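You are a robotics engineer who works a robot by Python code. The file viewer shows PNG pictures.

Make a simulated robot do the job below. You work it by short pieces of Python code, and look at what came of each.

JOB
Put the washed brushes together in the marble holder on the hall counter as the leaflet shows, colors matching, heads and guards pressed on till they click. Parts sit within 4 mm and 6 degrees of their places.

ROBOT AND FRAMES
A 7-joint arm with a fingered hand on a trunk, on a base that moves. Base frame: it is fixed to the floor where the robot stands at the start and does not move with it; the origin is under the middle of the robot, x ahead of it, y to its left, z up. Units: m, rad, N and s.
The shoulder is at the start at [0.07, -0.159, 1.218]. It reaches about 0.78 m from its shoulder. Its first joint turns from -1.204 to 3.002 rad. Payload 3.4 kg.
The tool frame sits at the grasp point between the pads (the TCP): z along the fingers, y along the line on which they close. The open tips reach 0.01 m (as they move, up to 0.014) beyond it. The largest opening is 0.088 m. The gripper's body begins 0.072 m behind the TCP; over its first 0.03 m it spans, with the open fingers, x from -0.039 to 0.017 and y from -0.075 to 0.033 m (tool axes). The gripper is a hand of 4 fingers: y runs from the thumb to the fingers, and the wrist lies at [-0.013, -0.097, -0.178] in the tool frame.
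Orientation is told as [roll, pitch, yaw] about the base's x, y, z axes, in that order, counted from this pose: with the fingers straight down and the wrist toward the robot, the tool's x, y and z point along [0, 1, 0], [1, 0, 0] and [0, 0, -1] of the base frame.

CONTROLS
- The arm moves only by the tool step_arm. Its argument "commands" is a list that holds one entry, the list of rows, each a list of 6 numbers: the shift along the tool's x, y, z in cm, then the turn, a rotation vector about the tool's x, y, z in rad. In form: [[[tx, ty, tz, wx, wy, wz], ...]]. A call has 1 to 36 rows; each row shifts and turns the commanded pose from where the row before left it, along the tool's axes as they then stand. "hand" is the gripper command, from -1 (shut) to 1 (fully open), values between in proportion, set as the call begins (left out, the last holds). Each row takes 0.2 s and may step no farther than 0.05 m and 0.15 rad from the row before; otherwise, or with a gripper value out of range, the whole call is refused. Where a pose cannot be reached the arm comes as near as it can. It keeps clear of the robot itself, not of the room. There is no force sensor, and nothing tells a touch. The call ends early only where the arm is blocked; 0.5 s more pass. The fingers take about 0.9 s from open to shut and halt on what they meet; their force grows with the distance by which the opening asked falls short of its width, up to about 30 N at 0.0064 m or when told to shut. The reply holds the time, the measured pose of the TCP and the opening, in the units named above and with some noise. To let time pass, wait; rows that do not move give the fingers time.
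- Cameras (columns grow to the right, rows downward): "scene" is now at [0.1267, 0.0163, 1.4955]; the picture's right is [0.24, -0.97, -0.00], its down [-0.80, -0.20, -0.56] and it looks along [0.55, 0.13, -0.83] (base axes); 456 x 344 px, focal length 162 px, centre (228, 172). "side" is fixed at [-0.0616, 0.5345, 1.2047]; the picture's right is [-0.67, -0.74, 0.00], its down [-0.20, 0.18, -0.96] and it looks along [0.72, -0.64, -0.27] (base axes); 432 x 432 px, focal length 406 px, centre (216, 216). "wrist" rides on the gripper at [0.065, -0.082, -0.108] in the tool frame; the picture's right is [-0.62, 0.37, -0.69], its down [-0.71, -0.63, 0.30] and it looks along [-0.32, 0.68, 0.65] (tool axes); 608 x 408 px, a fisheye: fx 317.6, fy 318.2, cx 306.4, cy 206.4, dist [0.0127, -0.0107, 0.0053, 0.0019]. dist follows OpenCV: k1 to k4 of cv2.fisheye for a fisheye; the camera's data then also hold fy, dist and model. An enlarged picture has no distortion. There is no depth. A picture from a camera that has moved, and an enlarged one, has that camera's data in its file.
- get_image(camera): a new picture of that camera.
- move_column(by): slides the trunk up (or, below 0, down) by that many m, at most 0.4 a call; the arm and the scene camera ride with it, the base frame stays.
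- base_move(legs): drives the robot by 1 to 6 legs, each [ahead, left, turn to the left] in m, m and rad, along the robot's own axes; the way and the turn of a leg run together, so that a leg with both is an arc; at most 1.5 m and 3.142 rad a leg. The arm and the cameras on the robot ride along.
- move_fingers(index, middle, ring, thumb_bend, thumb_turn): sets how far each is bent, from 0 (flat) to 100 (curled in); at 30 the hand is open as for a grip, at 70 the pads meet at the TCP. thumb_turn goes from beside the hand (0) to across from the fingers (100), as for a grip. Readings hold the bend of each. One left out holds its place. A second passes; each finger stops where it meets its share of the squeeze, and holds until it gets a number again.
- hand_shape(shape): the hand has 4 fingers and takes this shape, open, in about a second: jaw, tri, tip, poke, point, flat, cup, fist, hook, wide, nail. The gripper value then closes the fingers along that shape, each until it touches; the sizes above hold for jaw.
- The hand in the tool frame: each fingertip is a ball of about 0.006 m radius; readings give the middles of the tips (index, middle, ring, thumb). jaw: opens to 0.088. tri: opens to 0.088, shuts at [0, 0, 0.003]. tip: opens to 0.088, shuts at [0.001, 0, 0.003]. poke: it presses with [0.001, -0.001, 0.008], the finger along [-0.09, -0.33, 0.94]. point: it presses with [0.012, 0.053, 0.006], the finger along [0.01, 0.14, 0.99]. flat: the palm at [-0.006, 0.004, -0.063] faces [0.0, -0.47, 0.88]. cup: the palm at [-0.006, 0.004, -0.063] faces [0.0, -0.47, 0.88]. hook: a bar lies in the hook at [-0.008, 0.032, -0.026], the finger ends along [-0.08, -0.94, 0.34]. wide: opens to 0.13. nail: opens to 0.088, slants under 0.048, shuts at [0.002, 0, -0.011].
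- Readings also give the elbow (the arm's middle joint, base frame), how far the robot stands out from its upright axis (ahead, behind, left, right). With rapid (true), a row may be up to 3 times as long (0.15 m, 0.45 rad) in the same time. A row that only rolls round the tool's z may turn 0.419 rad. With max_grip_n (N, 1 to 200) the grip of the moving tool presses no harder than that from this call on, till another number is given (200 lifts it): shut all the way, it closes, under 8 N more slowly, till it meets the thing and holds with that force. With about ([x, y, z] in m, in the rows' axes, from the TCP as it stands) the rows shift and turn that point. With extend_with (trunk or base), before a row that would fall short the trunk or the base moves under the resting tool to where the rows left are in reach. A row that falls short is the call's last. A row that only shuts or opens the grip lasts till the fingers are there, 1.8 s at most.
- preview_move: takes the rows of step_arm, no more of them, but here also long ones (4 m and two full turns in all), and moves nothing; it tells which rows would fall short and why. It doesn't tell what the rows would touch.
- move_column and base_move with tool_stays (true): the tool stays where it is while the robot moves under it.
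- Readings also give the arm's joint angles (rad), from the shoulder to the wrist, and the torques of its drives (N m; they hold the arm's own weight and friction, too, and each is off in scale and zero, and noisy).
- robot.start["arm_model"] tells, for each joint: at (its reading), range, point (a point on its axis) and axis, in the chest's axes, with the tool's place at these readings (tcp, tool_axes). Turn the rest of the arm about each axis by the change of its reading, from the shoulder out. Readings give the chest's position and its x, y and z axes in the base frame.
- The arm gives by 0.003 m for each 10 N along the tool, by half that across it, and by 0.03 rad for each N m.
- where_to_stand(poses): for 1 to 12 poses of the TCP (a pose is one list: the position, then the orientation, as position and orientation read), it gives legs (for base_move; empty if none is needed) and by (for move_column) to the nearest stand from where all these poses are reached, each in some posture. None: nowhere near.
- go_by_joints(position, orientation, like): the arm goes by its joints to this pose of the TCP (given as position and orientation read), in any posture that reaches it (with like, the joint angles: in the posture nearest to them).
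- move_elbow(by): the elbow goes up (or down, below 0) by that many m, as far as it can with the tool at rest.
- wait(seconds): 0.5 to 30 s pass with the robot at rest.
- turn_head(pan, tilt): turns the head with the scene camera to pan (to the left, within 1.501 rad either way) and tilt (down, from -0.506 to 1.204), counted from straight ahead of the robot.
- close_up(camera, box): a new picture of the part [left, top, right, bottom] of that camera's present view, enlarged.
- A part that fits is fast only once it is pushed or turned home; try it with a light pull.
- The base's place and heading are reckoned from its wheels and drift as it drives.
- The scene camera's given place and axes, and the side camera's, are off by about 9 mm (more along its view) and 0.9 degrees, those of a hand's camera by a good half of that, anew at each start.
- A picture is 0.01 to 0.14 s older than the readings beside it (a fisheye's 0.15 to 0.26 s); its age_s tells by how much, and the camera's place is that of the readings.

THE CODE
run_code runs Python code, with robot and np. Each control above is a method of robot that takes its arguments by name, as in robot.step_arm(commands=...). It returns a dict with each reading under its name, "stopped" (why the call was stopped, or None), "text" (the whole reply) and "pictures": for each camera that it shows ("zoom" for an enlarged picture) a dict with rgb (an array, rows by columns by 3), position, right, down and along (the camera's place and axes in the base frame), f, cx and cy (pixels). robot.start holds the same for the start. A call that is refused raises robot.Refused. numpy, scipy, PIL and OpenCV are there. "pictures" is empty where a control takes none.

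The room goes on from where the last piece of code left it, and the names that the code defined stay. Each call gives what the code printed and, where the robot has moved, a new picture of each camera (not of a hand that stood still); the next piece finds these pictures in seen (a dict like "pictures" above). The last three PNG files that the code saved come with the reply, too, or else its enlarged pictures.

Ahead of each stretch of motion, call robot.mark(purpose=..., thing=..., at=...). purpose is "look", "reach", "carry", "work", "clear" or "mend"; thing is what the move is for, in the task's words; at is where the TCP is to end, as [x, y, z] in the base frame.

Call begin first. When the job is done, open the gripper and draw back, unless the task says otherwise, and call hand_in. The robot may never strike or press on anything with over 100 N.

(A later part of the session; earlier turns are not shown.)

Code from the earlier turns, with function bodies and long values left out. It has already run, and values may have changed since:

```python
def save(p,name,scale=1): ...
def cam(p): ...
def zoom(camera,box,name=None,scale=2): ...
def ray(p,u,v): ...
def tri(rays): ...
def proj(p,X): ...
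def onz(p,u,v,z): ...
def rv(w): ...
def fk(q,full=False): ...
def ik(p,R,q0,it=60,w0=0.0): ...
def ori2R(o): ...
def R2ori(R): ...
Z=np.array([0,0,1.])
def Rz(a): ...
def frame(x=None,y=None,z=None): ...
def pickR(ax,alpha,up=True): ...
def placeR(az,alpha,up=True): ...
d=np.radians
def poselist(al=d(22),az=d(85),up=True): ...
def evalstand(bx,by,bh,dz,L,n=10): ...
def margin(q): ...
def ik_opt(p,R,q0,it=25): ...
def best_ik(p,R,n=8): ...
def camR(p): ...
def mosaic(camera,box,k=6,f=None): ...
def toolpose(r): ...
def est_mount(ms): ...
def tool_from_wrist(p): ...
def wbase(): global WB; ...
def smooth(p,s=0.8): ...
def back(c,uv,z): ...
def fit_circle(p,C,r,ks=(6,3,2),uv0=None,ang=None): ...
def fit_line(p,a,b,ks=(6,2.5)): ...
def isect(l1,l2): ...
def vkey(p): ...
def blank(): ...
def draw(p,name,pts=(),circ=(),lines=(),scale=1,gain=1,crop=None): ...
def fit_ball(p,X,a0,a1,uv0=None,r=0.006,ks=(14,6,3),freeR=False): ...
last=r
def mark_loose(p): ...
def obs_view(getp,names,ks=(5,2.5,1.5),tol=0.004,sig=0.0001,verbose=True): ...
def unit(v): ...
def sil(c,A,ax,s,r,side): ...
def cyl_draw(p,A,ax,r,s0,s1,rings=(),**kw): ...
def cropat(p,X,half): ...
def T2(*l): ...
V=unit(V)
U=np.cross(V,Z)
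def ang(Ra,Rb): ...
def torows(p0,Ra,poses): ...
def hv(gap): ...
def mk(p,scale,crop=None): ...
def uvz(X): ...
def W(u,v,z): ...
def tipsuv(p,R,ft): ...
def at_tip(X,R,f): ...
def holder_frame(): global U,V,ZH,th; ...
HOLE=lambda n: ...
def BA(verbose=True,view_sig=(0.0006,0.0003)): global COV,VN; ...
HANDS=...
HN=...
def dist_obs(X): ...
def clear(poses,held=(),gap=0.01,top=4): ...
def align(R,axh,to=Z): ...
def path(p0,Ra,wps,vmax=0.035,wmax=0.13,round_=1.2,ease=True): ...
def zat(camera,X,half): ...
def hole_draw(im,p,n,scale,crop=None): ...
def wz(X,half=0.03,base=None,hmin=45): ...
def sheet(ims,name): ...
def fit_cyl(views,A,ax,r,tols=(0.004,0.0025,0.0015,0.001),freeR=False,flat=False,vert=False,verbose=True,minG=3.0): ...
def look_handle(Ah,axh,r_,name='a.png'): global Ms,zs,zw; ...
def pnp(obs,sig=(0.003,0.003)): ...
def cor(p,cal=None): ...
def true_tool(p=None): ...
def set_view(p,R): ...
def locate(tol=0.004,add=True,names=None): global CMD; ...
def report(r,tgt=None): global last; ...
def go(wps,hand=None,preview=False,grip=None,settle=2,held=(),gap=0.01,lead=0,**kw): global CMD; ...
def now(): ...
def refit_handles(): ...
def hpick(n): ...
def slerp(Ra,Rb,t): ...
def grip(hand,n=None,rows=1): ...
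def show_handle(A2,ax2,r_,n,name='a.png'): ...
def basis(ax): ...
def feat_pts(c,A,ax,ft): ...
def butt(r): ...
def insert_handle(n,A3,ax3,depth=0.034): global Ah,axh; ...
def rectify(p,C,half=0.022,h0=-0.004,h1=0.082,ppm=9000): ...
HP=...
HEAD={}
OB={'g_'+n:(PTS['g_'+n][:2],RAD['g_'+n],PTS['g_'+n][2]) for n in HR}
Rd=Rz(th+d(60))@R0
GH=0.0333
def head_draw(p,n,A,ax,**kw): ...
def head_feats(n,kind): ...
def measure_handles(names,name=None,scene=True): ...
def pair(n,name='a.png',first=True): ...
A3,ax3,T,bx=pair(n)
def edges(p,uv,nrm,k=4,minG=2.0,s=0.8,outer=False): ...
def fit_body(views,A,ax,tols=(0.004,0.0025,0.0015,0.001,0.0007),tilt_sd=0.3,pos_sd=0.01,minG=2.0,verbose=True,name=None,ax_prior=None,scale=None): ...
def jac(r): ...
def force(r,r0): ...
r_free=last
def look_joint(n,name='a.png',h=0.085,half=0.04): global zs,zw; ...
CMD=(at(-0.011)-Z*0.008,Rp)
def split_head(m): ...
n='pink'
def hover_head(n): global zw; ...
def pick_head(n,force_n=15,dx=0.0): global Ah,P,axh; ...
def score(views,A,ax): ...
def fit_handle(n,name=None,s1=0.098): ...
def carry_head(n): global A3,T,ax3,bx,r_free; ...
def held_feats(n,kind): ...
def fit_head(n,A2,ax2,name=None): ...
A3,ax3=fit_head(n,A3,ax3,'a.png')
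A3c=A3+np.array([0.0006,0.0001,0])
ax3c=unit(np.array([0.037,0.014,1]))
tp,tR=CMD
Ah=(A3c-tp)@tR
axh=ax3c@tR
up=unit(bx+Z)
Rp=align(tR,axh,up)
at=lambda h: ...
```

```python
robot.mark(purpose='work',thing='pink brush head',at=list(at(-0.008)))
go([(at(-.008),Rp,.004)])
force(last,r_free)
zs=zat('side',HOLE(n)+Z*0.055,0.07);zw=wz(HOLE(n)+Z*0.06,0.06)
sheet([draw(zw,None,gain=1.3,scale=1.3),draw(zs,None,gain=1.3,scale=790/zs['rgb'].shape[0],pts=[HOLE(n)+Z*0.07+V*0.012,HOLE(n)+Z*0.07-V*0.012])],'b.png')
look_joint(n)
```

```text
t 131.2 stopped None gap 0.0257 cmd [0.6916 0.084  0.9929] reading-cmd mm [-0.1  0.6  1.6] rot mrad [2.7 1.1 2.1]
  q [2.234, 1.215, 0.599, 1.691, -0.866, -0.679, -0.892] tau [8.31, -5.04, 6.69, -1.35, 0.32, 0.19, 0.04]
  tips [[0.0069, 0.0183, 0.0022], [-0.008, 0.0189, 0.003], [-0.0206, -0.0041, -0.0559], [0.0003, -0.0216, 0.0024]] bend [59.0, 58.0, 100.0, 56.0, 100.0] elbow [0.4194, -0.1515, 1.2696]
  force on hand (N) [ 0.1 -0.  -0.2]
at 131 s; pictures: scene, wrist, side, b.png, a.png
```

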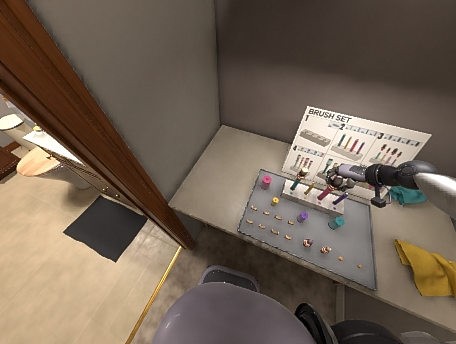

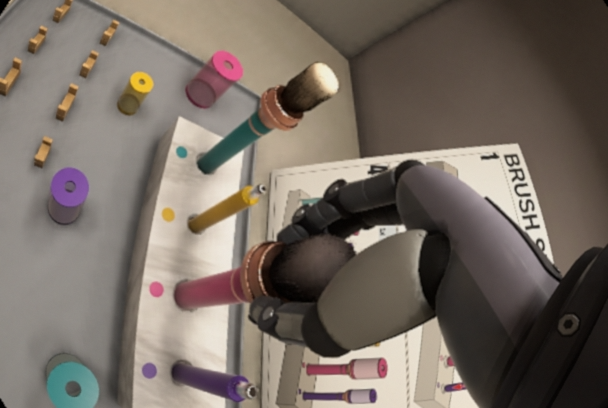

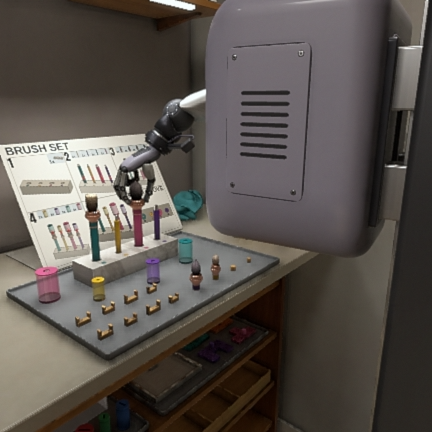

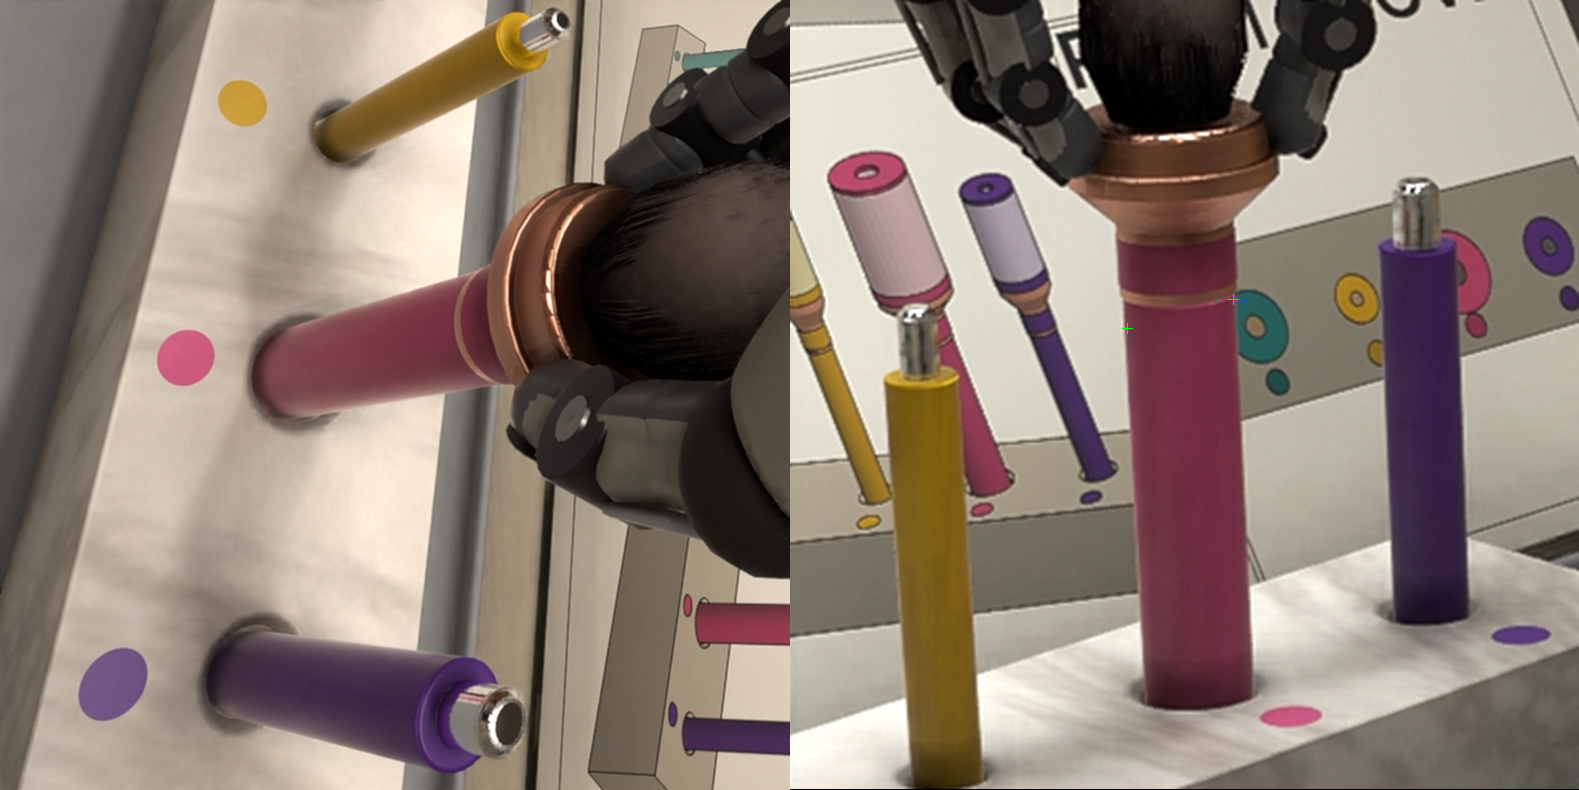

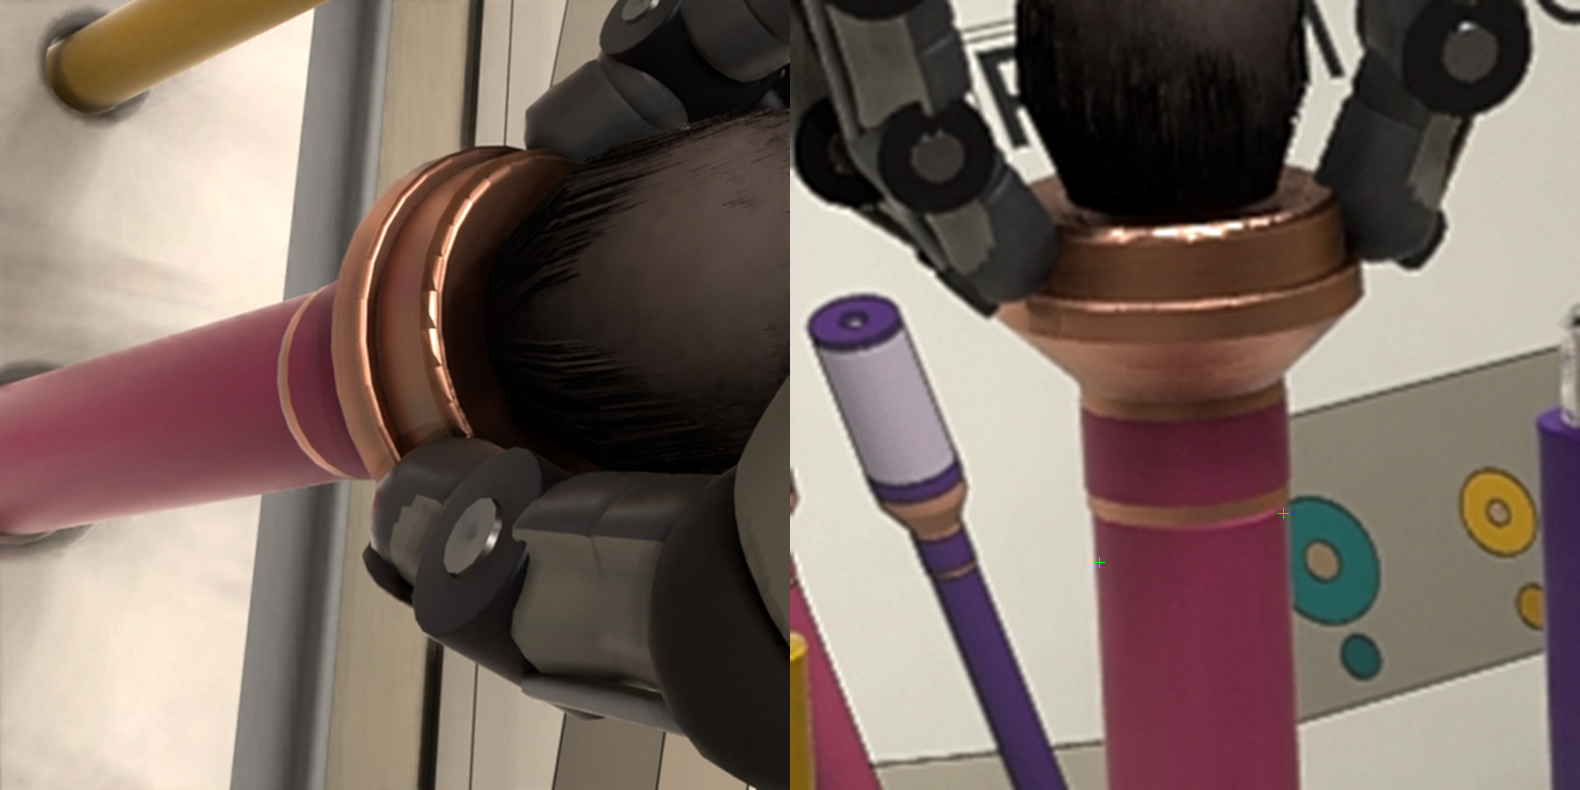

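```python
def seated(n):
    H=HOLE(n);OB['s_'+n]=(H[:2],HP[n][1],ZH+0.103);OB['b_'+n]=(H[:2],HP[n][3],ZH+0.07+HP[n][4])
tp,tR=at(-.0115),Rp
seated('pink')
n2='yel';P=HEAD[n2]+Z*GH-Rd[:,1]*0.0003
wps=[(tp+Z*0.02,tR,0.01),(tp+Z*0.062,tR,0.03),(tp+Z*0.066-U*0.07,Rd),(P+Z*0.09,Rd),(P+Z*0.055,Rd,0.018)]
clear(path(tp,tR,wps),gap=0.050,top=8)
# placing yellow between teal and pink
for nn in ['yel','pur']:
    for g in [2*HP[nn][2]-0.006,2*HP[nn][2]+0.012]:
        print(nn,g);clear([(HOLE(nn)+Z*(0.07+GH+h),Rd) for h in (0,0.02,0.04)],gap=g,top=8)
print(list(zip(HN,HANDS)))
```

```text
clearance: [(('t_tip', 's_pink'), 5, 0), (('i_tip', 's_pink'), 9, 0), (('t_bulge', 'b_pink'), 9, 0), (('m_tip', 's_pink'), 9, 0), (('r_pip', 'b_pink'), 9, 0), (('t_tip', 'b_pink'), 9, 1), (('t_ip', 'b_pink'), 10, 1), (('m_tip', 'b_pink'), 12, 2)]
yel 0.011399999999999999
clearance: [(('t_bulge', 'b_pink'), 8, 0), (('i_pip', 'b_teal'), 10, 0), (('t_tip', 's_yel'), 12, 0), (('m_tip', 's_yel'), 13, 0), (('i_tip', 's_yel'), 13, 0), (('i_dip', 's_teal'), 16, 0), (('t_ip', 'b_pink'), 16, 0), (('t_ip', 's_pink'), 17, 0)]
yel 0.0294
clearance: [(('i_pip', 'b_teal'), 7, 0), (('t_bulge', 'b_pink'), 8, 0), (('i_dip', 's_teal'), 9, 0), (('i_dip', 'b_teal'), 11, 0), (('i_tip', 's_teal'), 13, 0), (('t_ip', 'b_pink'), 13, 0), (('t_tip', 's_pink'), 14, 0), (('t_ip', 's_pink'), 15, 0)]
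pur 0.016399999999999998
clearance: [(('i_pip', 'b_pink'), 7, 0), (('i_dip', 's_pink'), 11, 0), (('t_tip', 's_pur'), 13, 0), (('i_tip', 's_pur'), 13, 0), (('m_tip', 's_pur'), 13, 0), (('i_dip', 'b_pink'), 14, 0), (('i_tip', 's_pink'), 16, 0), (('i_mcp', 'b_pink'), 19, 0)]
pur 0.0344
clearance: [(('i_pip', 'b_pink'), 4, 0), (('i_dip', 's_pink'), 6, 0), (('i_dip', 'b_pink'), 7, 0), (('i_tip', 's_pink'), 9, 0), (('i_tip', 'b_pink'), 13, 0), (('m_dip', 's_pink'), 17, 0), (('t_tip', 's_pur'), 17, 0), (('m_pip', 'b_pink'), 18, 0)]
[('i_tip', ((0.007, 0.011, 0.003), 0.006)), ('i_dip', ((0.008, 0.017, -0.008), 0.007)), ('i_pip', ((0.009, 0.025, -0.025), 0.008)), ('i_mcp', ((0.011, 0.025, -0.06), 0.009)), ('m_tip', ((-0.007, 0.011, 0.003), 0.006)), ('m_dip', ((-0.008, 0.017, -0.008), 0.007)), ('m_pip', ((-0.009, 0.027, -0.025), 0.008)), ('m_mcp', ((-0.009, 0.027, -0.062), 0.009)), ('r_pip', ((-0.026, 0.018, -0.035), 0.008)), ('r_mcp', ((-0.029, 0.022, -0.062), 0.01)), ('palm', ((-0.009, 0.0, -0.078), 0.029)), ('palm2', ((-0.01, -0.03, -0.098), 0.029)), ('t_tip', ((0, -0.011, 0.002), 0.007)), ('t_ip', ((0, -0.022, -0.015), 0.008)), ('t_bulge', ((0.003, -0.032, -0.048), 0.016)), ('flange', ((-0.013, -0.062, -0.13), 0.038)), ('wrist', ((-0.013, -0.097, -0.178), 0.045)), ('cam', ((0.068, -0.094, -0.12), 0.028))]
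at 131 s; pictures: none, as the robot has not moved
```

```python
robot.mark(purpose='clear',thing='pink brush head',at=list(tp+Z*0.062))
go([(tp,tR,0.002)],settle=0,ease=False)
grip(hv(0.050))
n='yel'
robot.mark(purpose='reach',thing='yellow brush head',at=list(P))
go(wps)
locate();hover_head(n)
```

```text
t 132.3 stopped None gap 0.0257 cmd [0.6916 0.084  0.9894] reading-cmd mm [-1.   0.8  1.1] rot mrad [2.7 0.2 0.8]
  q [2.227, 1.213, 0.599, 1.691, -0.864, -0.67, -0.895] tau [7.28, -5.78, 6.63, -1.48, 0.38, 0.2, 0.0]
  tips [[0.0069, 0.0183, 0.0022], [-0.008, 0.0189, 0.003], [-0.0206, -0.0041, -0.0559], [0.0003, -0.0216, 0.0024]] bend [59.0, 58.0, 100.0, 57.0, 100.0] elbow [0.4196, -0.1478, 1.2665]
t 133.6 stopped None gap 0.0510 cmd [0.6916 0.084  0.9894] reading-cmd mm [-0.9  0.9  0.9] rot mrad [2.6 0.3 0.9]
  q [2.225, 1.211, 0.599, 1.691, -0.864, -0.668, -0.897] tau [7.87, -5.03, 6.49, -1.24, 0.27, 0.19, 0.03]
  tips [[0.0067, 0.0304, 0.0029], [-0.0078, 0.0306, 0.0027], [-0.0208, -0.0061, -0.0469], [-0.0013, -0.0324, 0.0022]] bend [47.0, 47.0, 96.0, 47.0, 100.0] elbow [0.4196, -0.1478, 1.2665]
t 137.6 stopped None gap 0.0510 cmd [0.5102 0.0129 0.9317] reading-cmd mm [-1.2 -0.3  1.2] rot mrad [ 4.9 -1.6 -3.1]
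  q [2.332, 2.274, 0.726, 2.25, -1.609, -1.23, -0.803] tau [0.71, -6.16, 5.0, 1.83, 0.43, 0.27, -0.01]
  tips [[0.0067, 0.0304, 0.0029], [-0.0066, 0.0322, 0.0035], [-0.0208, -0.0061, -0.0469], [-0.0013, -0.0324, 0.0022]] bend [47.0, 47.0, 95.0, 47.0, 100.0] elbow [0.211, -0.1799, 1.0874]
pnp rot mrad [4.2 0.3 0.1] shift mm [-1.28  0.5   0.9 ] sd [0.8 1.5 1.  0.4 0.4 0.4] rms 0.8
  located with ['g_pink', 'g_yel', 'hold_FL', 'hold_FR'] tool moved mm [-1.3  1.   1.1] vs reading [-0.1  1.3 -0.1]
body [0.5102 0.0132 0.8434] [-0.e+00  2.e-04  1.e+00] sd [0.04 0.04 0.07 0.49 0.48] res mm [('sid', 'sil', 16, 0.04), ('sid', 'ring', 10, 0.05), ('sid', 'sil', 6, 0.02), ('sid', 'sil', 12, 0.29), ('wri', 'cap', 13, 0.32), ('wri', 'sil', 12, 0.16), ('wri', 'ring', 10, 0.07)]
head moved [-0.  0.  0.]
at 138 s; pictures: scene, wrist, side, a.png
```

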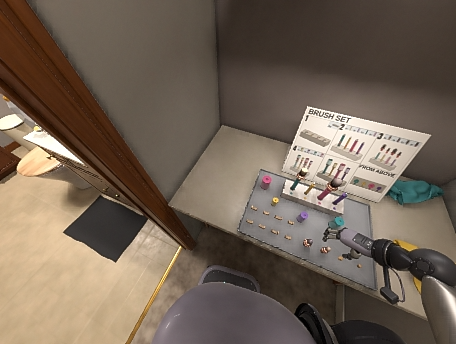

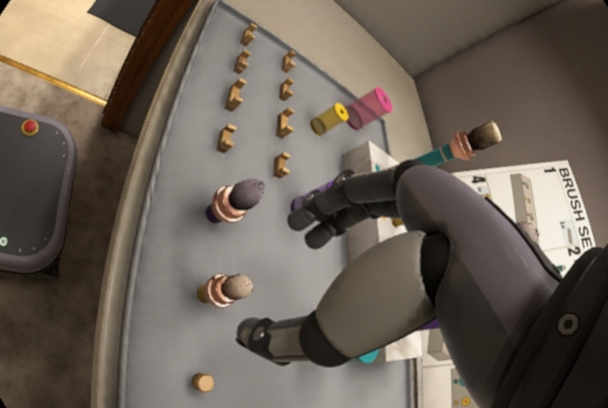

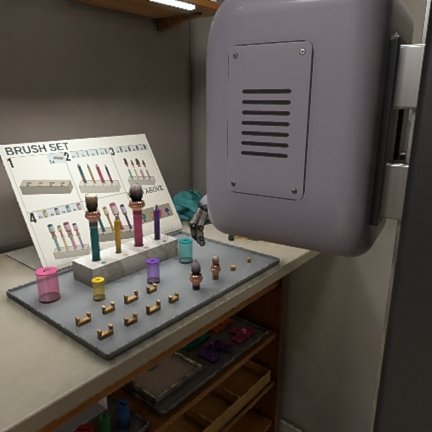

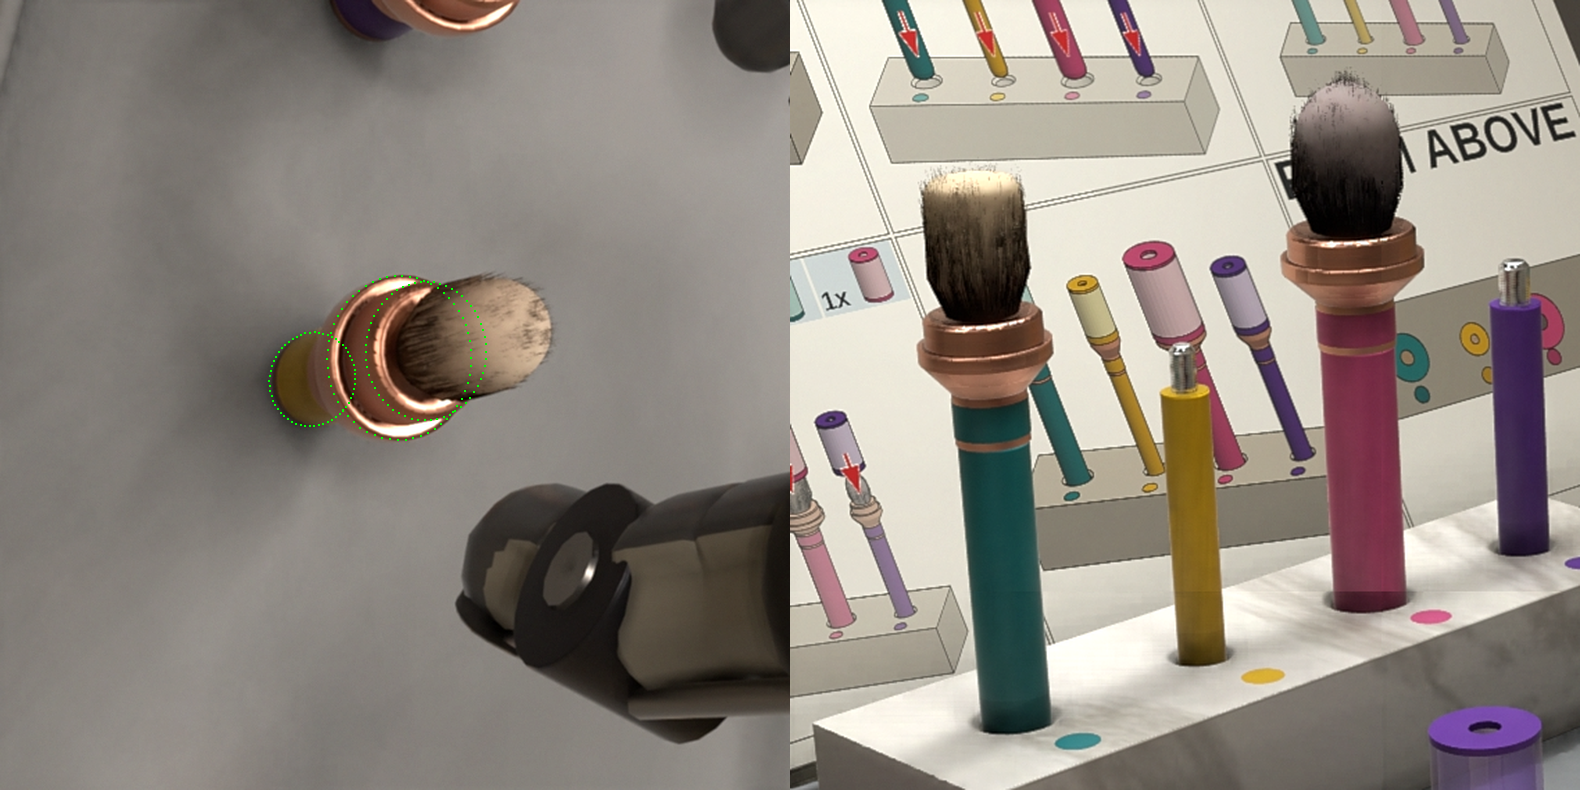

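```python
def pick_head(n,force_n=15,dx=0.0):
    global Ah,axh,P
    P=HEAD[n]+Z*GH-Rd[:,1]*0.0003-Rd[:,0]*dx
    go([(P+Z*0.04,Rd,0.01),(P+Z*0.014,Rd,0.012),(P+Z*0.008,Rd,0.005)],hand=hv(2*HP[n][2]+0.017));locate()
    go([(P,Rd,0.003)],settle=0,ease=False)
    grip(-1,force_n);locate(add=False)
    tp,tR=CMD;Ah=(HEAD[n]-tp)@tR;axh=Z@tR;print('in hand',np.round(Ah,4))
clear([(P+Z*h,Rd) for h in (0,0.02,0.04)],gap=0.036,top=6)
pick_head(n)
zw=wz(HEAD[n]+Z*0.03,0.035);zs=zat('side',HEAD[n]+Z*0.03,0.04)
sheet([head_draw(zw,n,HEAD[n],Z,gain=1.4,scale=1.3),head_draw(zs,n,HEAD[n],Z,gain=1.3,scale=790/zs['rgb'].shape[0])],'a.png')
```

```text
clearance: [(('t_tip', 'h_yel'), 7, 0), (('i_tip', 'h_yel'), 8, 0), (('m_tip', 'h_yel'), 8, 0), (('t_tip', 'hb_yel'), 10, 0), (('i_tip', 'hb_yel'), 12, 0), (('m_tip', 'hb_yel'), 12, 0)]
t 139.6 stopped None gap 0.0350 cmd [0.5101 0.0129 0.8847] reading-cmd mm [ 0.8 -1.1 -1.2] rot mrad [-6.5  2.1 -2.6]
  q [2.349, 2.278, 0.571, 2.161, -1.679, -1.121, -0.88] tau [0.72, -6.19, 5.08, 2.18, 0.28, 0.26, 0.07]
  tips [[0.0073, 0.0241, 0.0035], [-0.0075, 0.0247, 0.0021], [-0.0208, -0.0061, -0.0469], [-0.0003, -0.0241, 0.0037]] bend [54.0, 54.0, 95.0, 55.0, 100.0] elbow [0.2102, -0.1774, 1.0808]
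pnp rot mrad [-3.5  0.2 -0.3] shift mm [ 1.   -0.66 -1.19] sd [1.  1.5 1.6 0.5 0.5 0.4] rms 0.85
  located with ['dot_teal', 'g_yel', 'hold_FL', 'hold_FR'] tool moved mm [ 1.  -1.1 -1.4] vs reading [ 0.2  0.  -0.2]
t 140.5 stopped None gap 0.0350 cmd [0.5101 0.0129 0.8767] reading-cmd mm [0.7 2.  0.8] rot mrad [-5.6  1.4 -1.7]
  q [2.351, 2.276, 0.546, 2.152, -1.689, -1.101, -0.885] tau [0.64, -6.14, 4.94, 2.26, 0.31, 0.26, 0.0]
  tips [[0.0073, 0.0241, 0.0035], [-0.0075, 0.0247, 0.0021], [-0.0208, -0.0061, -0.0469], [-0.0003, -0.0241, 0.0037]] bend [54.0, 54.0, 95.0, 55.0, 100.0] elbow [0.2102, -0.1774, 1.0808]
t 142.4 stopped None gap 0.0102 cmd [0.5101 0.0129 0.8767] reading-cmd mm [0.7 2.1 0.9] rot mrad [-5.   1.1 -1.9]
  q [2.351, 2.276, 0.546, 2.152, -1.689, -1.101, -0.885] tau [0.21, -5.74, 5.3, 2.38, 0.32, 0.16, 0.03]
  tips [[0.0076, 0.0099, 0.003], [-0.008, 0.0119, 0.004], [-0.0209, -0.0064, -0.0502], [-0.001, -0.0112, 0.0018]] bend [66.0, 64.0, 99.0, 65.0, 100.0] elbow [0.2102, -0.1774, 1.0808]
pnp rot mrad [-0.9 -0.2 -0.3] shift mm [ 0.44  0.46 -1.06] sd [1.6 1.5 1.7 0.6 0.6 0.6] rms 1.09
  located with ['dot_teal', 'g_yel', 'hold_FL'] tool moved mm [ 0.5  0.3 -1.1] vs reading [-0.2 -1.8 -2. ]
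in hand [ 0.0003 -0.0002  0.0322]
at 142 s; pictures: scene, wrist, side, a.png
```

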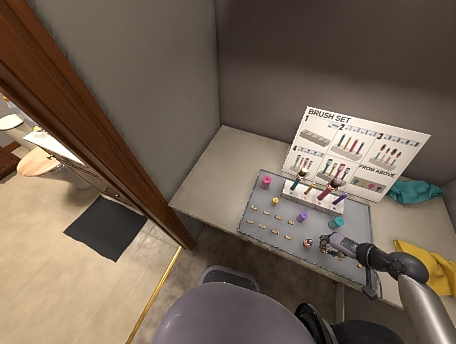

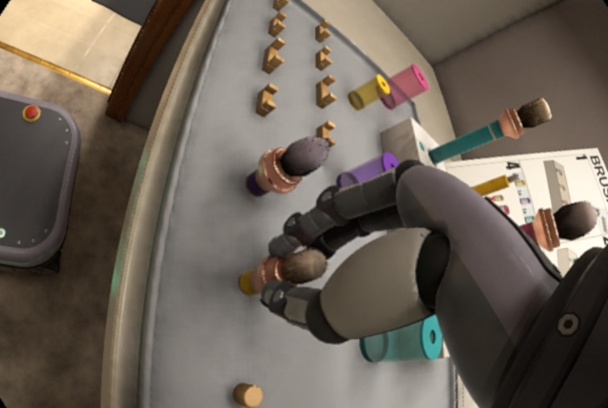

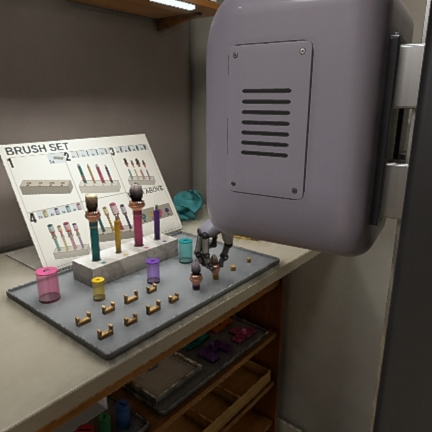

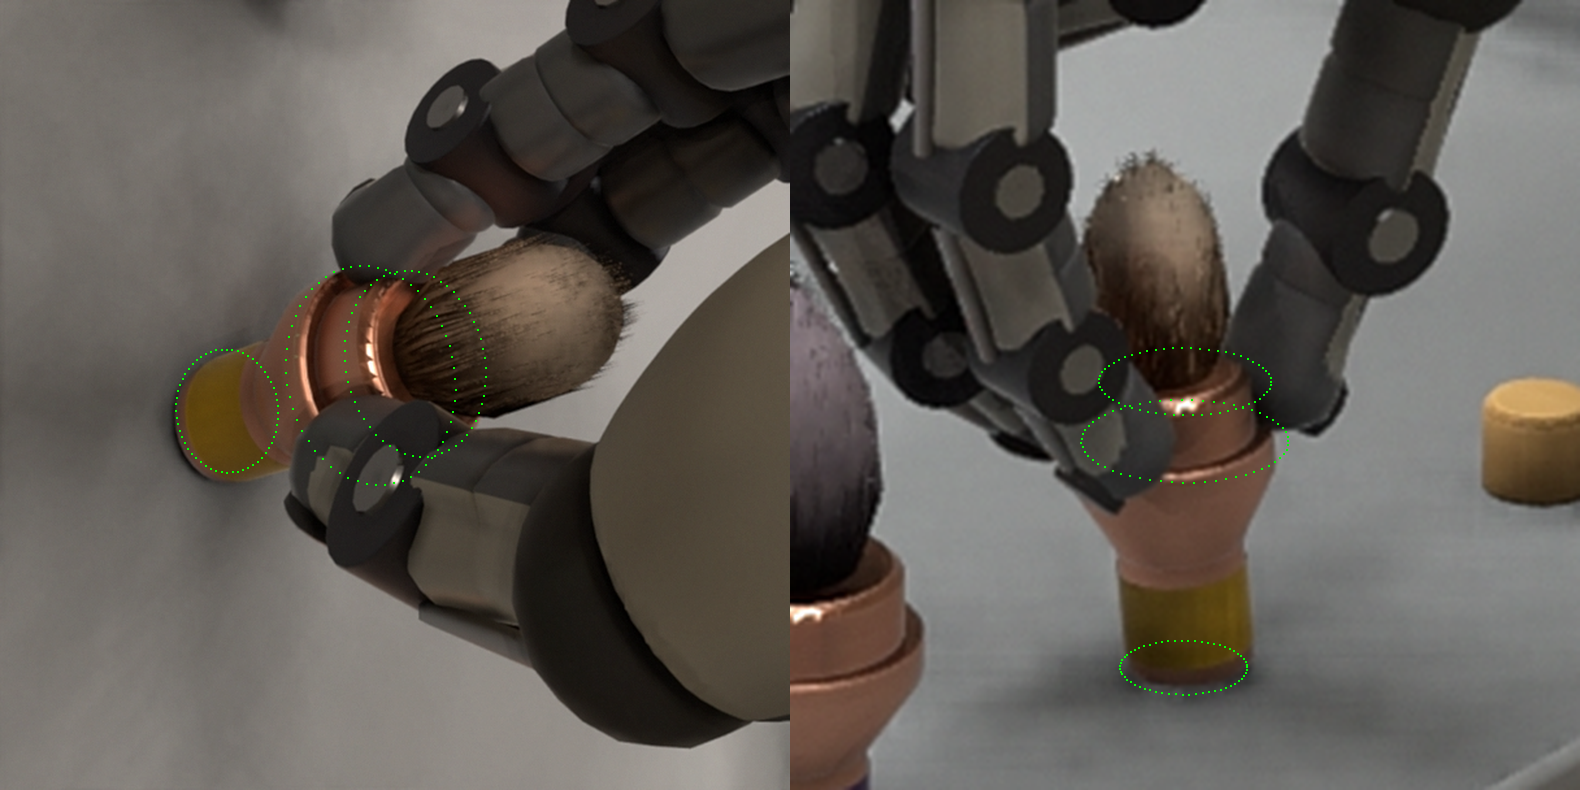

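```python
OB.pop('h_'+n,None);OB.pop('hb_'+n,None)
Rp=align(Rd,axh);H=HOLE(n);pre=H+Z*(0.0825+0.010)-Rp@Ah
held=[(Ah+axh*0.008,HP[n][0]),(Ah+axh*0.024,HP[n][1])];tp,tR=CMD
wps=[(tp+Z*0.014,tR,0.007),(tp+Z*0.10,tR,0.03),(pre+Z*0.025-U*0.05,Rp),(pre+Z*0.015,Rp,0.025),(pre,Rp,0.007)]
clear(path(tp,tR,wps)[3:],held,gap=2*HP[n][2]-0.006,top=8);go(wps,preview=True)
```

```text
clearance: [(('held0', 's_yel'), 11, 12), (('i_pip', 'b_teal'), 14, 12), (('t_ip', 'b_pink'), 16, 12), (('i_dip', 'b_teal'), 18, 11), (('t_bulge', 'b_pink'), 23, 12), (('held1', 's_yel'), 23, 12), (('i_tip', 'b_teal'), 24, 10), (('t_tip', 'b_pink'), 25, 11)]
clearance: [(('i_pip', 'b_teal'), 14, 15), (('t_ip', 'b_pink'), 17, 15), (('i_pip', 'hb_pur'), 17, 0), (('i_dip', 'b_teal'), 18, 14)]
18 every row is in reach
at 142 s; pictures: scene, wrist, side
```

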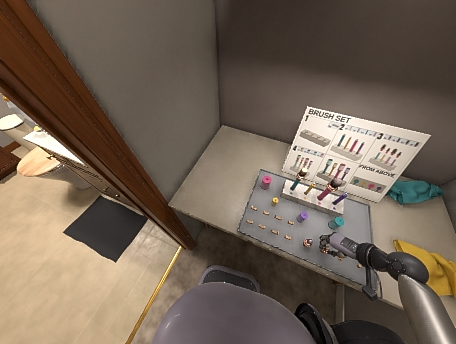

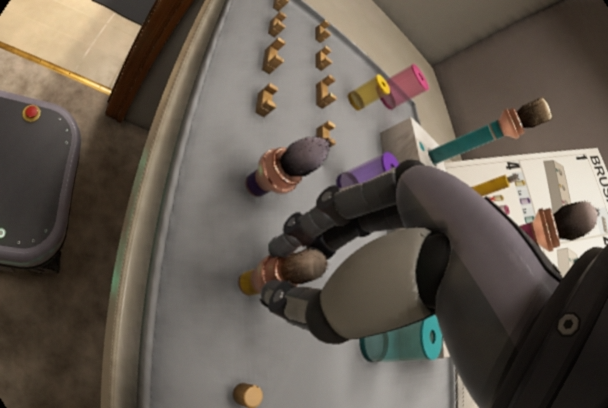

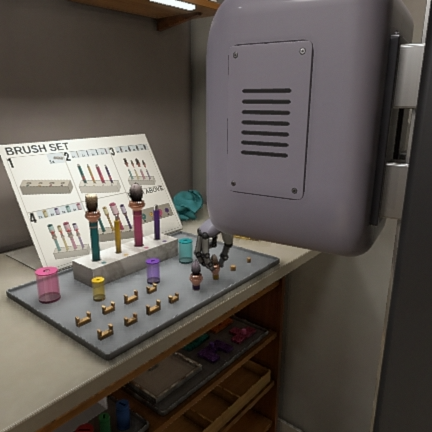

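```python
carry_head(n)
```

```text
clearance: [(('held0', 's_yel'), 11, 12), (('i_pip', 'b_teal'), 14, 12), (('t_ip', 'b_pink'), 16, 12), (('i_dip', 'b_teal'), 18, 11)]
clearance: [(('i_pip', 'b_teal'), 6, 0), (('i_dip', 's_teal'), 6, 0), (('t_bulge', 'b_pink'), 6, 0), (('i_dip', 'b_teal'), 9, 0)]
t 146.8 stopped None gap 0.0077 cmd [0.6835 0.1388 1.0101] reading-cmd mm [2.3 0.4 2.8] rot mrad [5.5 0.  0.3]
  q [2.236, 1.068, 0.62, 1.731, -0.862, -0.635, -0.723] tau [9.14, -4.21, 6.18, -1.4, 0.17, 0.16, 0.08]
  tips [[0.0065, 0.0095, 0.0043], [-0.008, 0.0119, 0.004], [-0.0203, -0.0043, -0.0564], [-0.0008, -0.0121, 0.0021]] bend [66.0, 64.0, 100.0, 66.0, 100.0] elbow [0.439, -0.1263, 1.2933]
pnp rot mrad [ 4.8  0.1 -0.6] shift mm [0.58 0.48 0.8 ] sd [1.1 1.6 0.4 0.4 0.3 0.2] rms 0.68
  located with ['dot_teal', 'dot_yel', 'dot_pink', 'g_pink', 'g_yel', 'g_pur', 'hold_FL'] tool moved mm [0.6 1.  1. ] vs reading [-1.7  0.6 -1.8]
body [0.6837 0.1385 0.8529] [-5.e-04 -7.e-04  1.e+00] sd [0.2  0.11 0.08 2.54 1.46] res mm [('sid', 'sil', 39, 0.13), ('sid', 'ring', 10, 0.2), ('wri', 'sil', 40, 0.09)]
[(47.0, [1.8, 1.7]), (46.7, [3.9, 3.0]), (46.7, [1.6, 1.5]), (46.6, [1.4, 1.5]), (46.6, [1.2, 1.5]), (46.5, [0.9, 1.4]), (46.4, [4.0, 3.2]), (46.4, [0.8, 1.7])]
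body [0.6825 0.1384 0.9783] [0.0312 0.0293 0.9991] sd [0.06 0.04 0.05 2.51 1.68] res mm [('sid', 'sil', 16, 0.15), ('sid', 'ring', 10, 0.08), ('sid', 'ring', 10, 0.39), ('sid', 'sil', 10, 0.35), ('wri', 'cap', 14, 0.09), ('wri', 'ring', 14, 0.16), ('wri', 'ring', 11, 0.25), ('wri', 'sil', 8, 0.04), ('wri', 'sil', 5, 0.08)]
pin top - hole [ 0.4 -0.3 83. ] head foot - pin top [-1.1 -0.1 10. ] head tilt [1.8 1.7] handle tilt [-0. -0.]
at 147 s; pictures: scene, wrist, side, b.png, a.png
```

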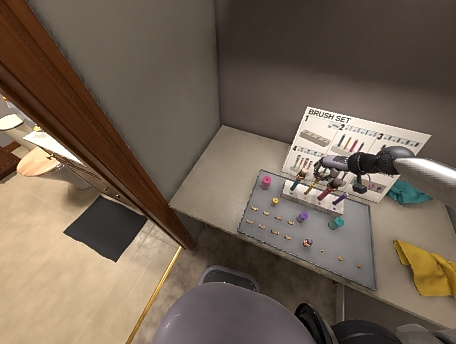

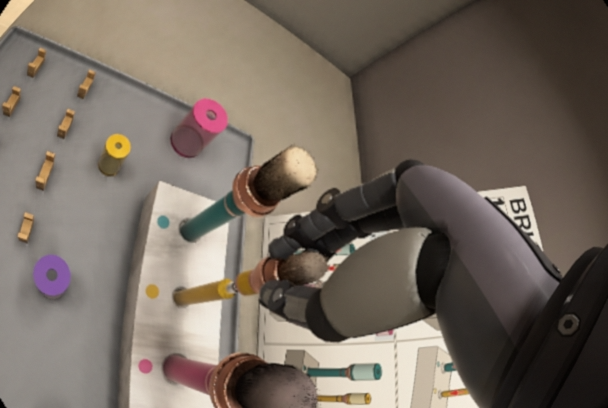

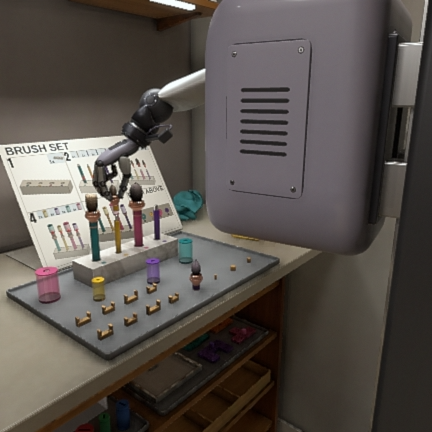

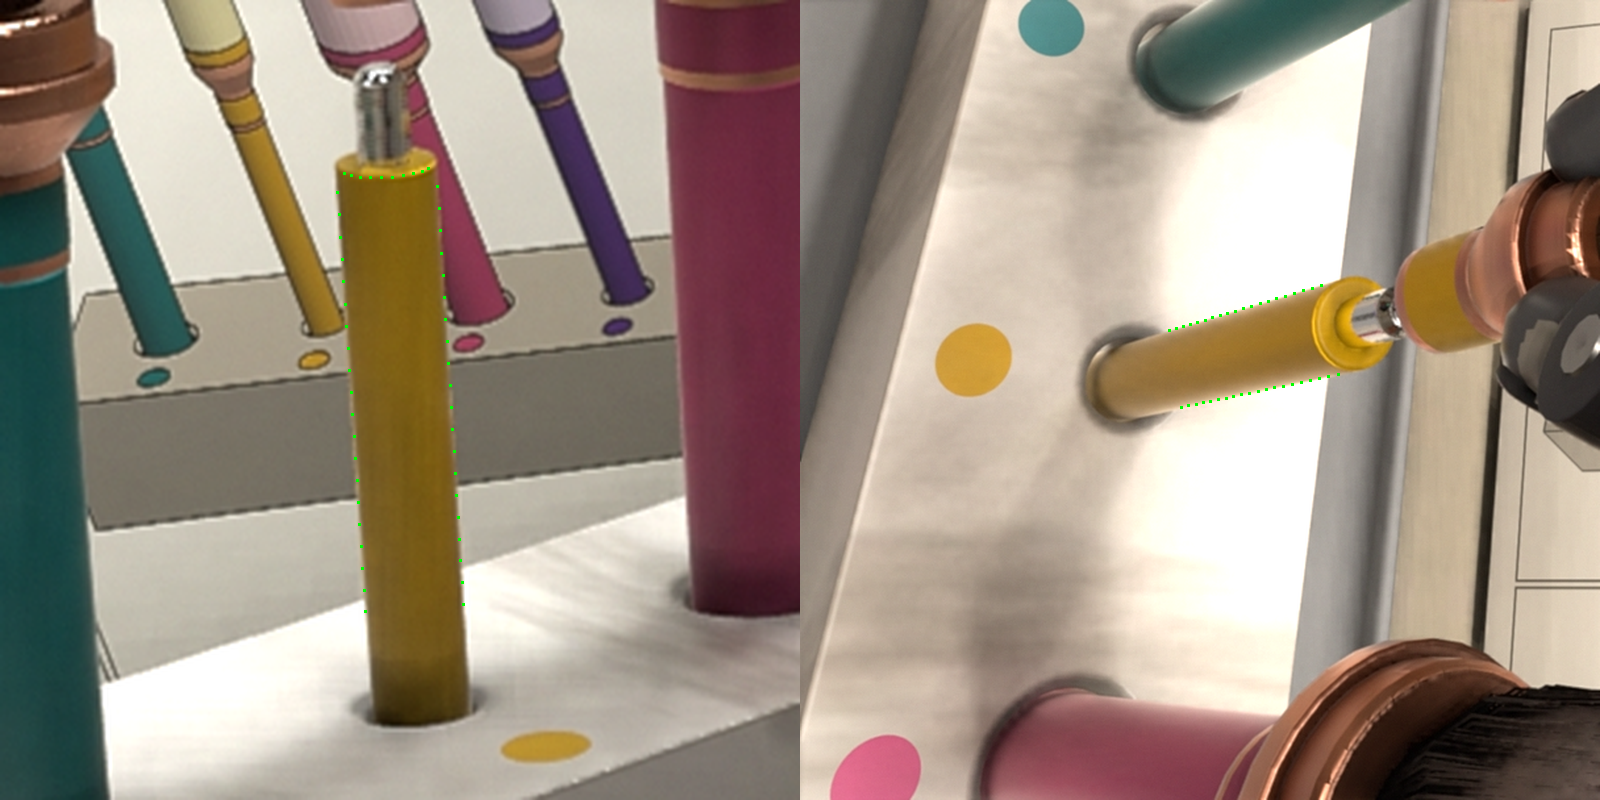

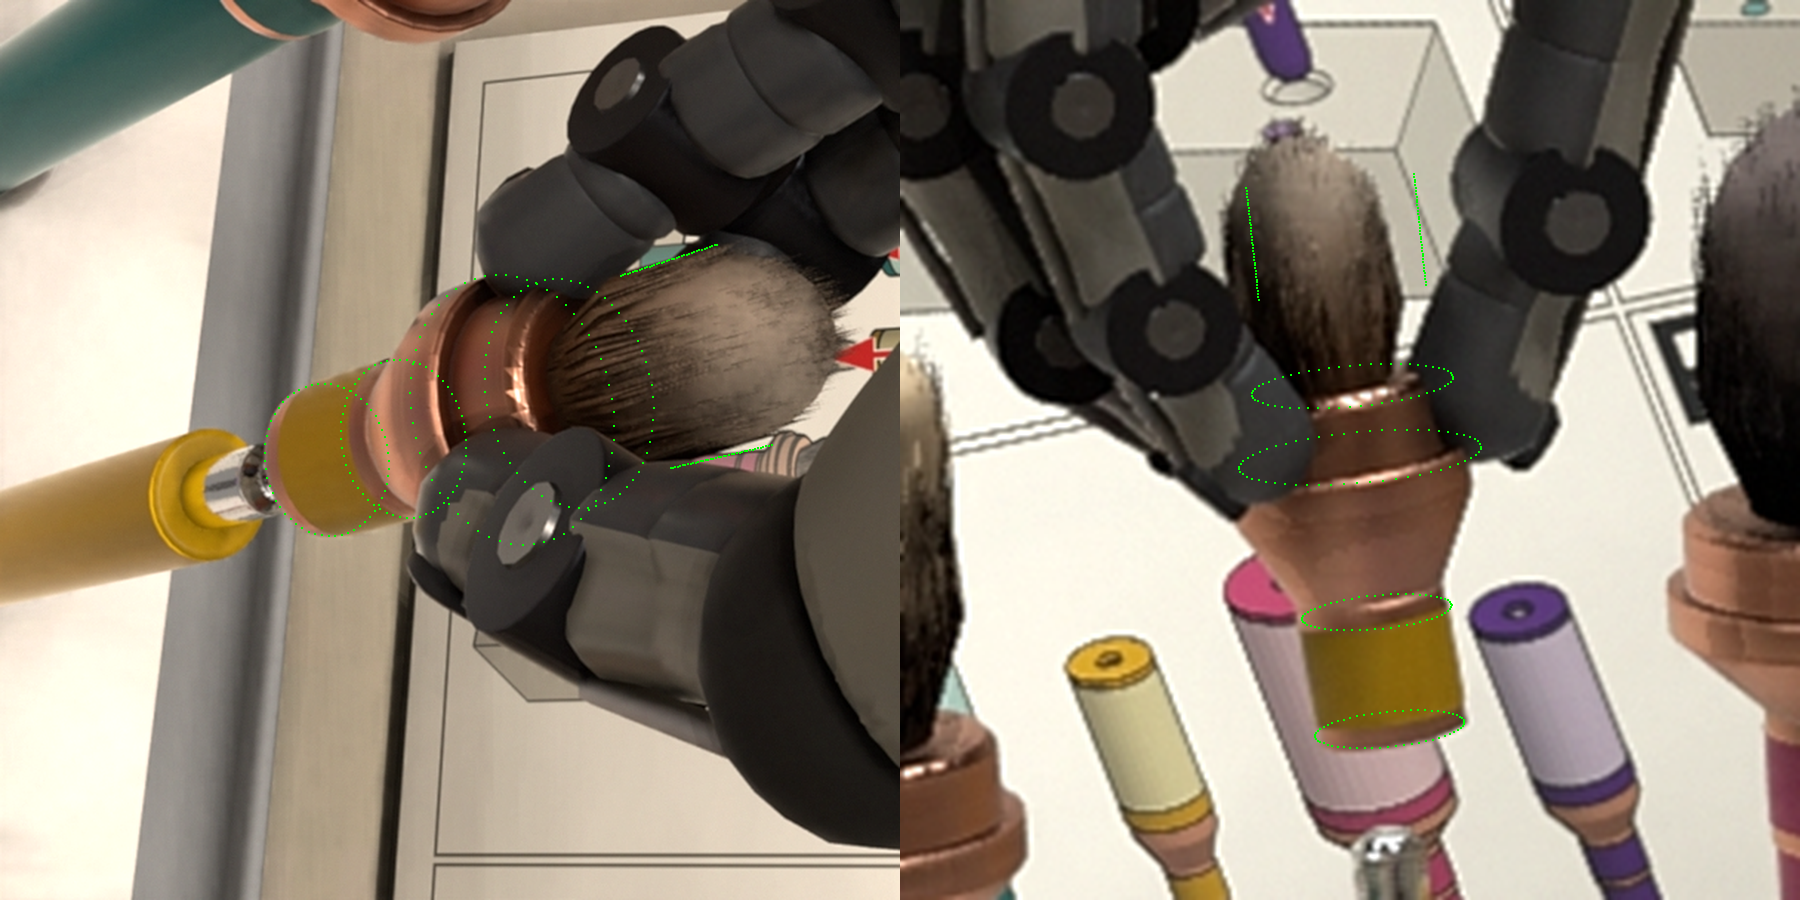

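```python
zw=wz(A3+ax3*0.025,0.04);zs=zat('side',A3+ax3*0.025,0.04)
def hd(p,A,ax,scale):
    L=[]
    v=unit(np.cross(ax,A-p['position']))
    for s0,s1,r_ in [(0,0.012,HP[n][0]),(0.022,0.025,HP[n][1]),(0.04,0.05,HP[n][3]),(-0.01,0.06,0)]:
        for sg in (1,-1): L.append((A+ax*s0+sg*r_*v,A+ax*s1+sg*r_*v))
    return draw(p,None,lines=L,gain=1.3,scale=scale)
axt=unit(np.array([np.tan(d(3.9)),np.tan(d(3.0)),1]));At=A3+ax3*0.006-axt*0.006
sheet([hd(zw,At,axt,1.5),hd(zs,At,axt,900/zs['rgb'].shape[0])],'a.png')
```

```text
at 147 s; pictures: a.png
```

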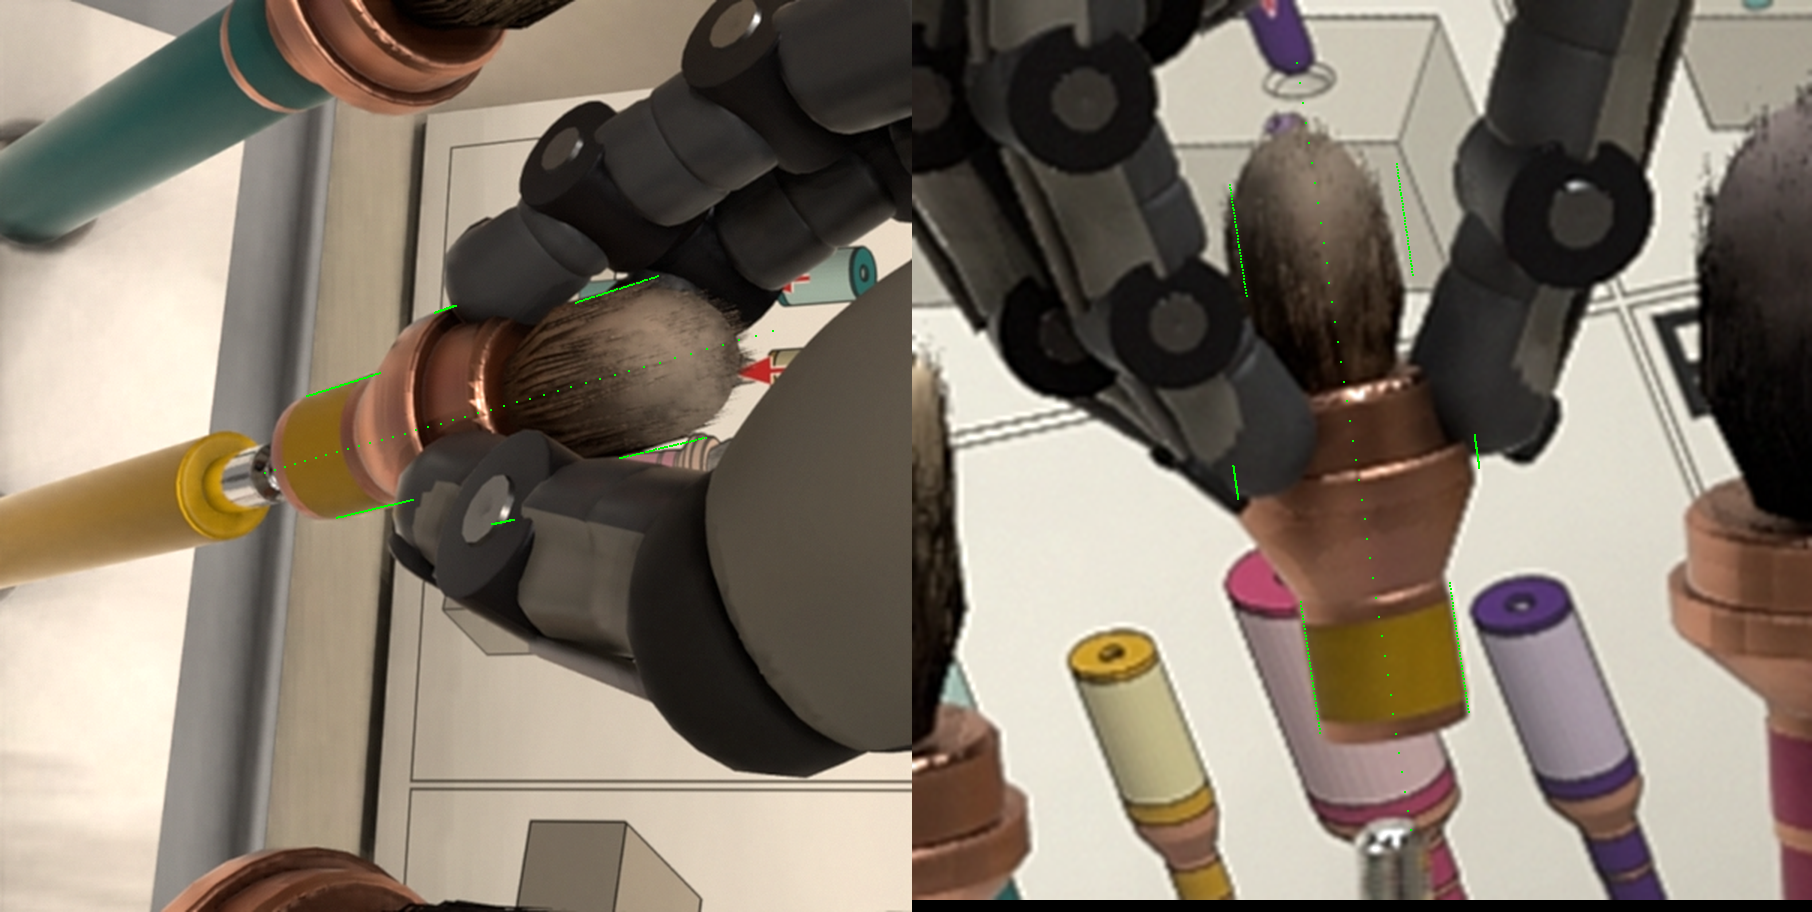

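```python
ax3c=unit(np.array([np.tan(d(4.5)),np.tan(d(3.8)),1]));A3c=A3+ax3*0.006-ax3c*0.006
tp,tR=CMD;Ah=(A3c-tp)@tR;axh=ax3c@tR;up=unit(bx+Z);Rp=align(tR,axh,up)
at=lambda h:T+up*h-Rp@Ah
clear([(at(h),Rp) for h in (0.006,0,-0.0125)],gap=0.008,top=6);clear([(at(h),Rp) for h in (0.03,0.006,0,-0.0125)],gap=0.028,top=6)
robot.mark(purpose='work',thing='yellow brush head',at=list(at(-0.017)))
go([(at(.006),Rp,.004),(at(.003),Rp,.003),(at(-.011),Rp,.003)],round_=0.5,wmax=0.04)
force(last,r_free);look_joint(n)
```

```text
clearance: [(('t_bulge', 'b_pink'), 6, 2), (('t_tip', 's_yel'), 11, 2), (('i_pip', 'b_teal'), 13, 2), (('i_tip', 's_yel'), 13, 2), (('m_tip', 's_yel'), 13, 2), (('t_ip', 's_pink'), 16, 2)]
clearance: [(('t_bulge', 'b_pink'), 6, 3), (('i_pip', 'b_teal'), 9, 3), (('i_dip', 's_teal'), 12, 3), (('i_dip', 'b_teal'), 12, 3), (('t_ip', 's_pink'), 13, 3), (('t_ip', 'b_pink'), 13, 1)]
t 149.2 stopped None gap 0.0085 cmd [0.6829 0.1379 0.9902] reading-cmd mm [-1.1  1.1 10.6] rot mrad [ 3.2 -9.  -0. ]
  q [2.208, 1.147, 0.616, 1.789, -0.888, -0.511, -0.792] tau [0.68, -4.17, 0.34, -1.03, -0.46, -1.06, -0.12]
  tips [[0.0076, 0.009, 0.004], [-0.0059, 0.012, 0.0025], [-0.0203, -0.0043, -0.0564], [0.0003, -0.0116, 0.0022]] bend [66.0, 65.0, 100.0, 65.0, 100.0] elbow [0.4348, -0.1376, 1.2756]
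  force on hand (N) [-0.9 -0.6 16.9]
at 149 s; pictures: scene, wrist, side, a.png
```

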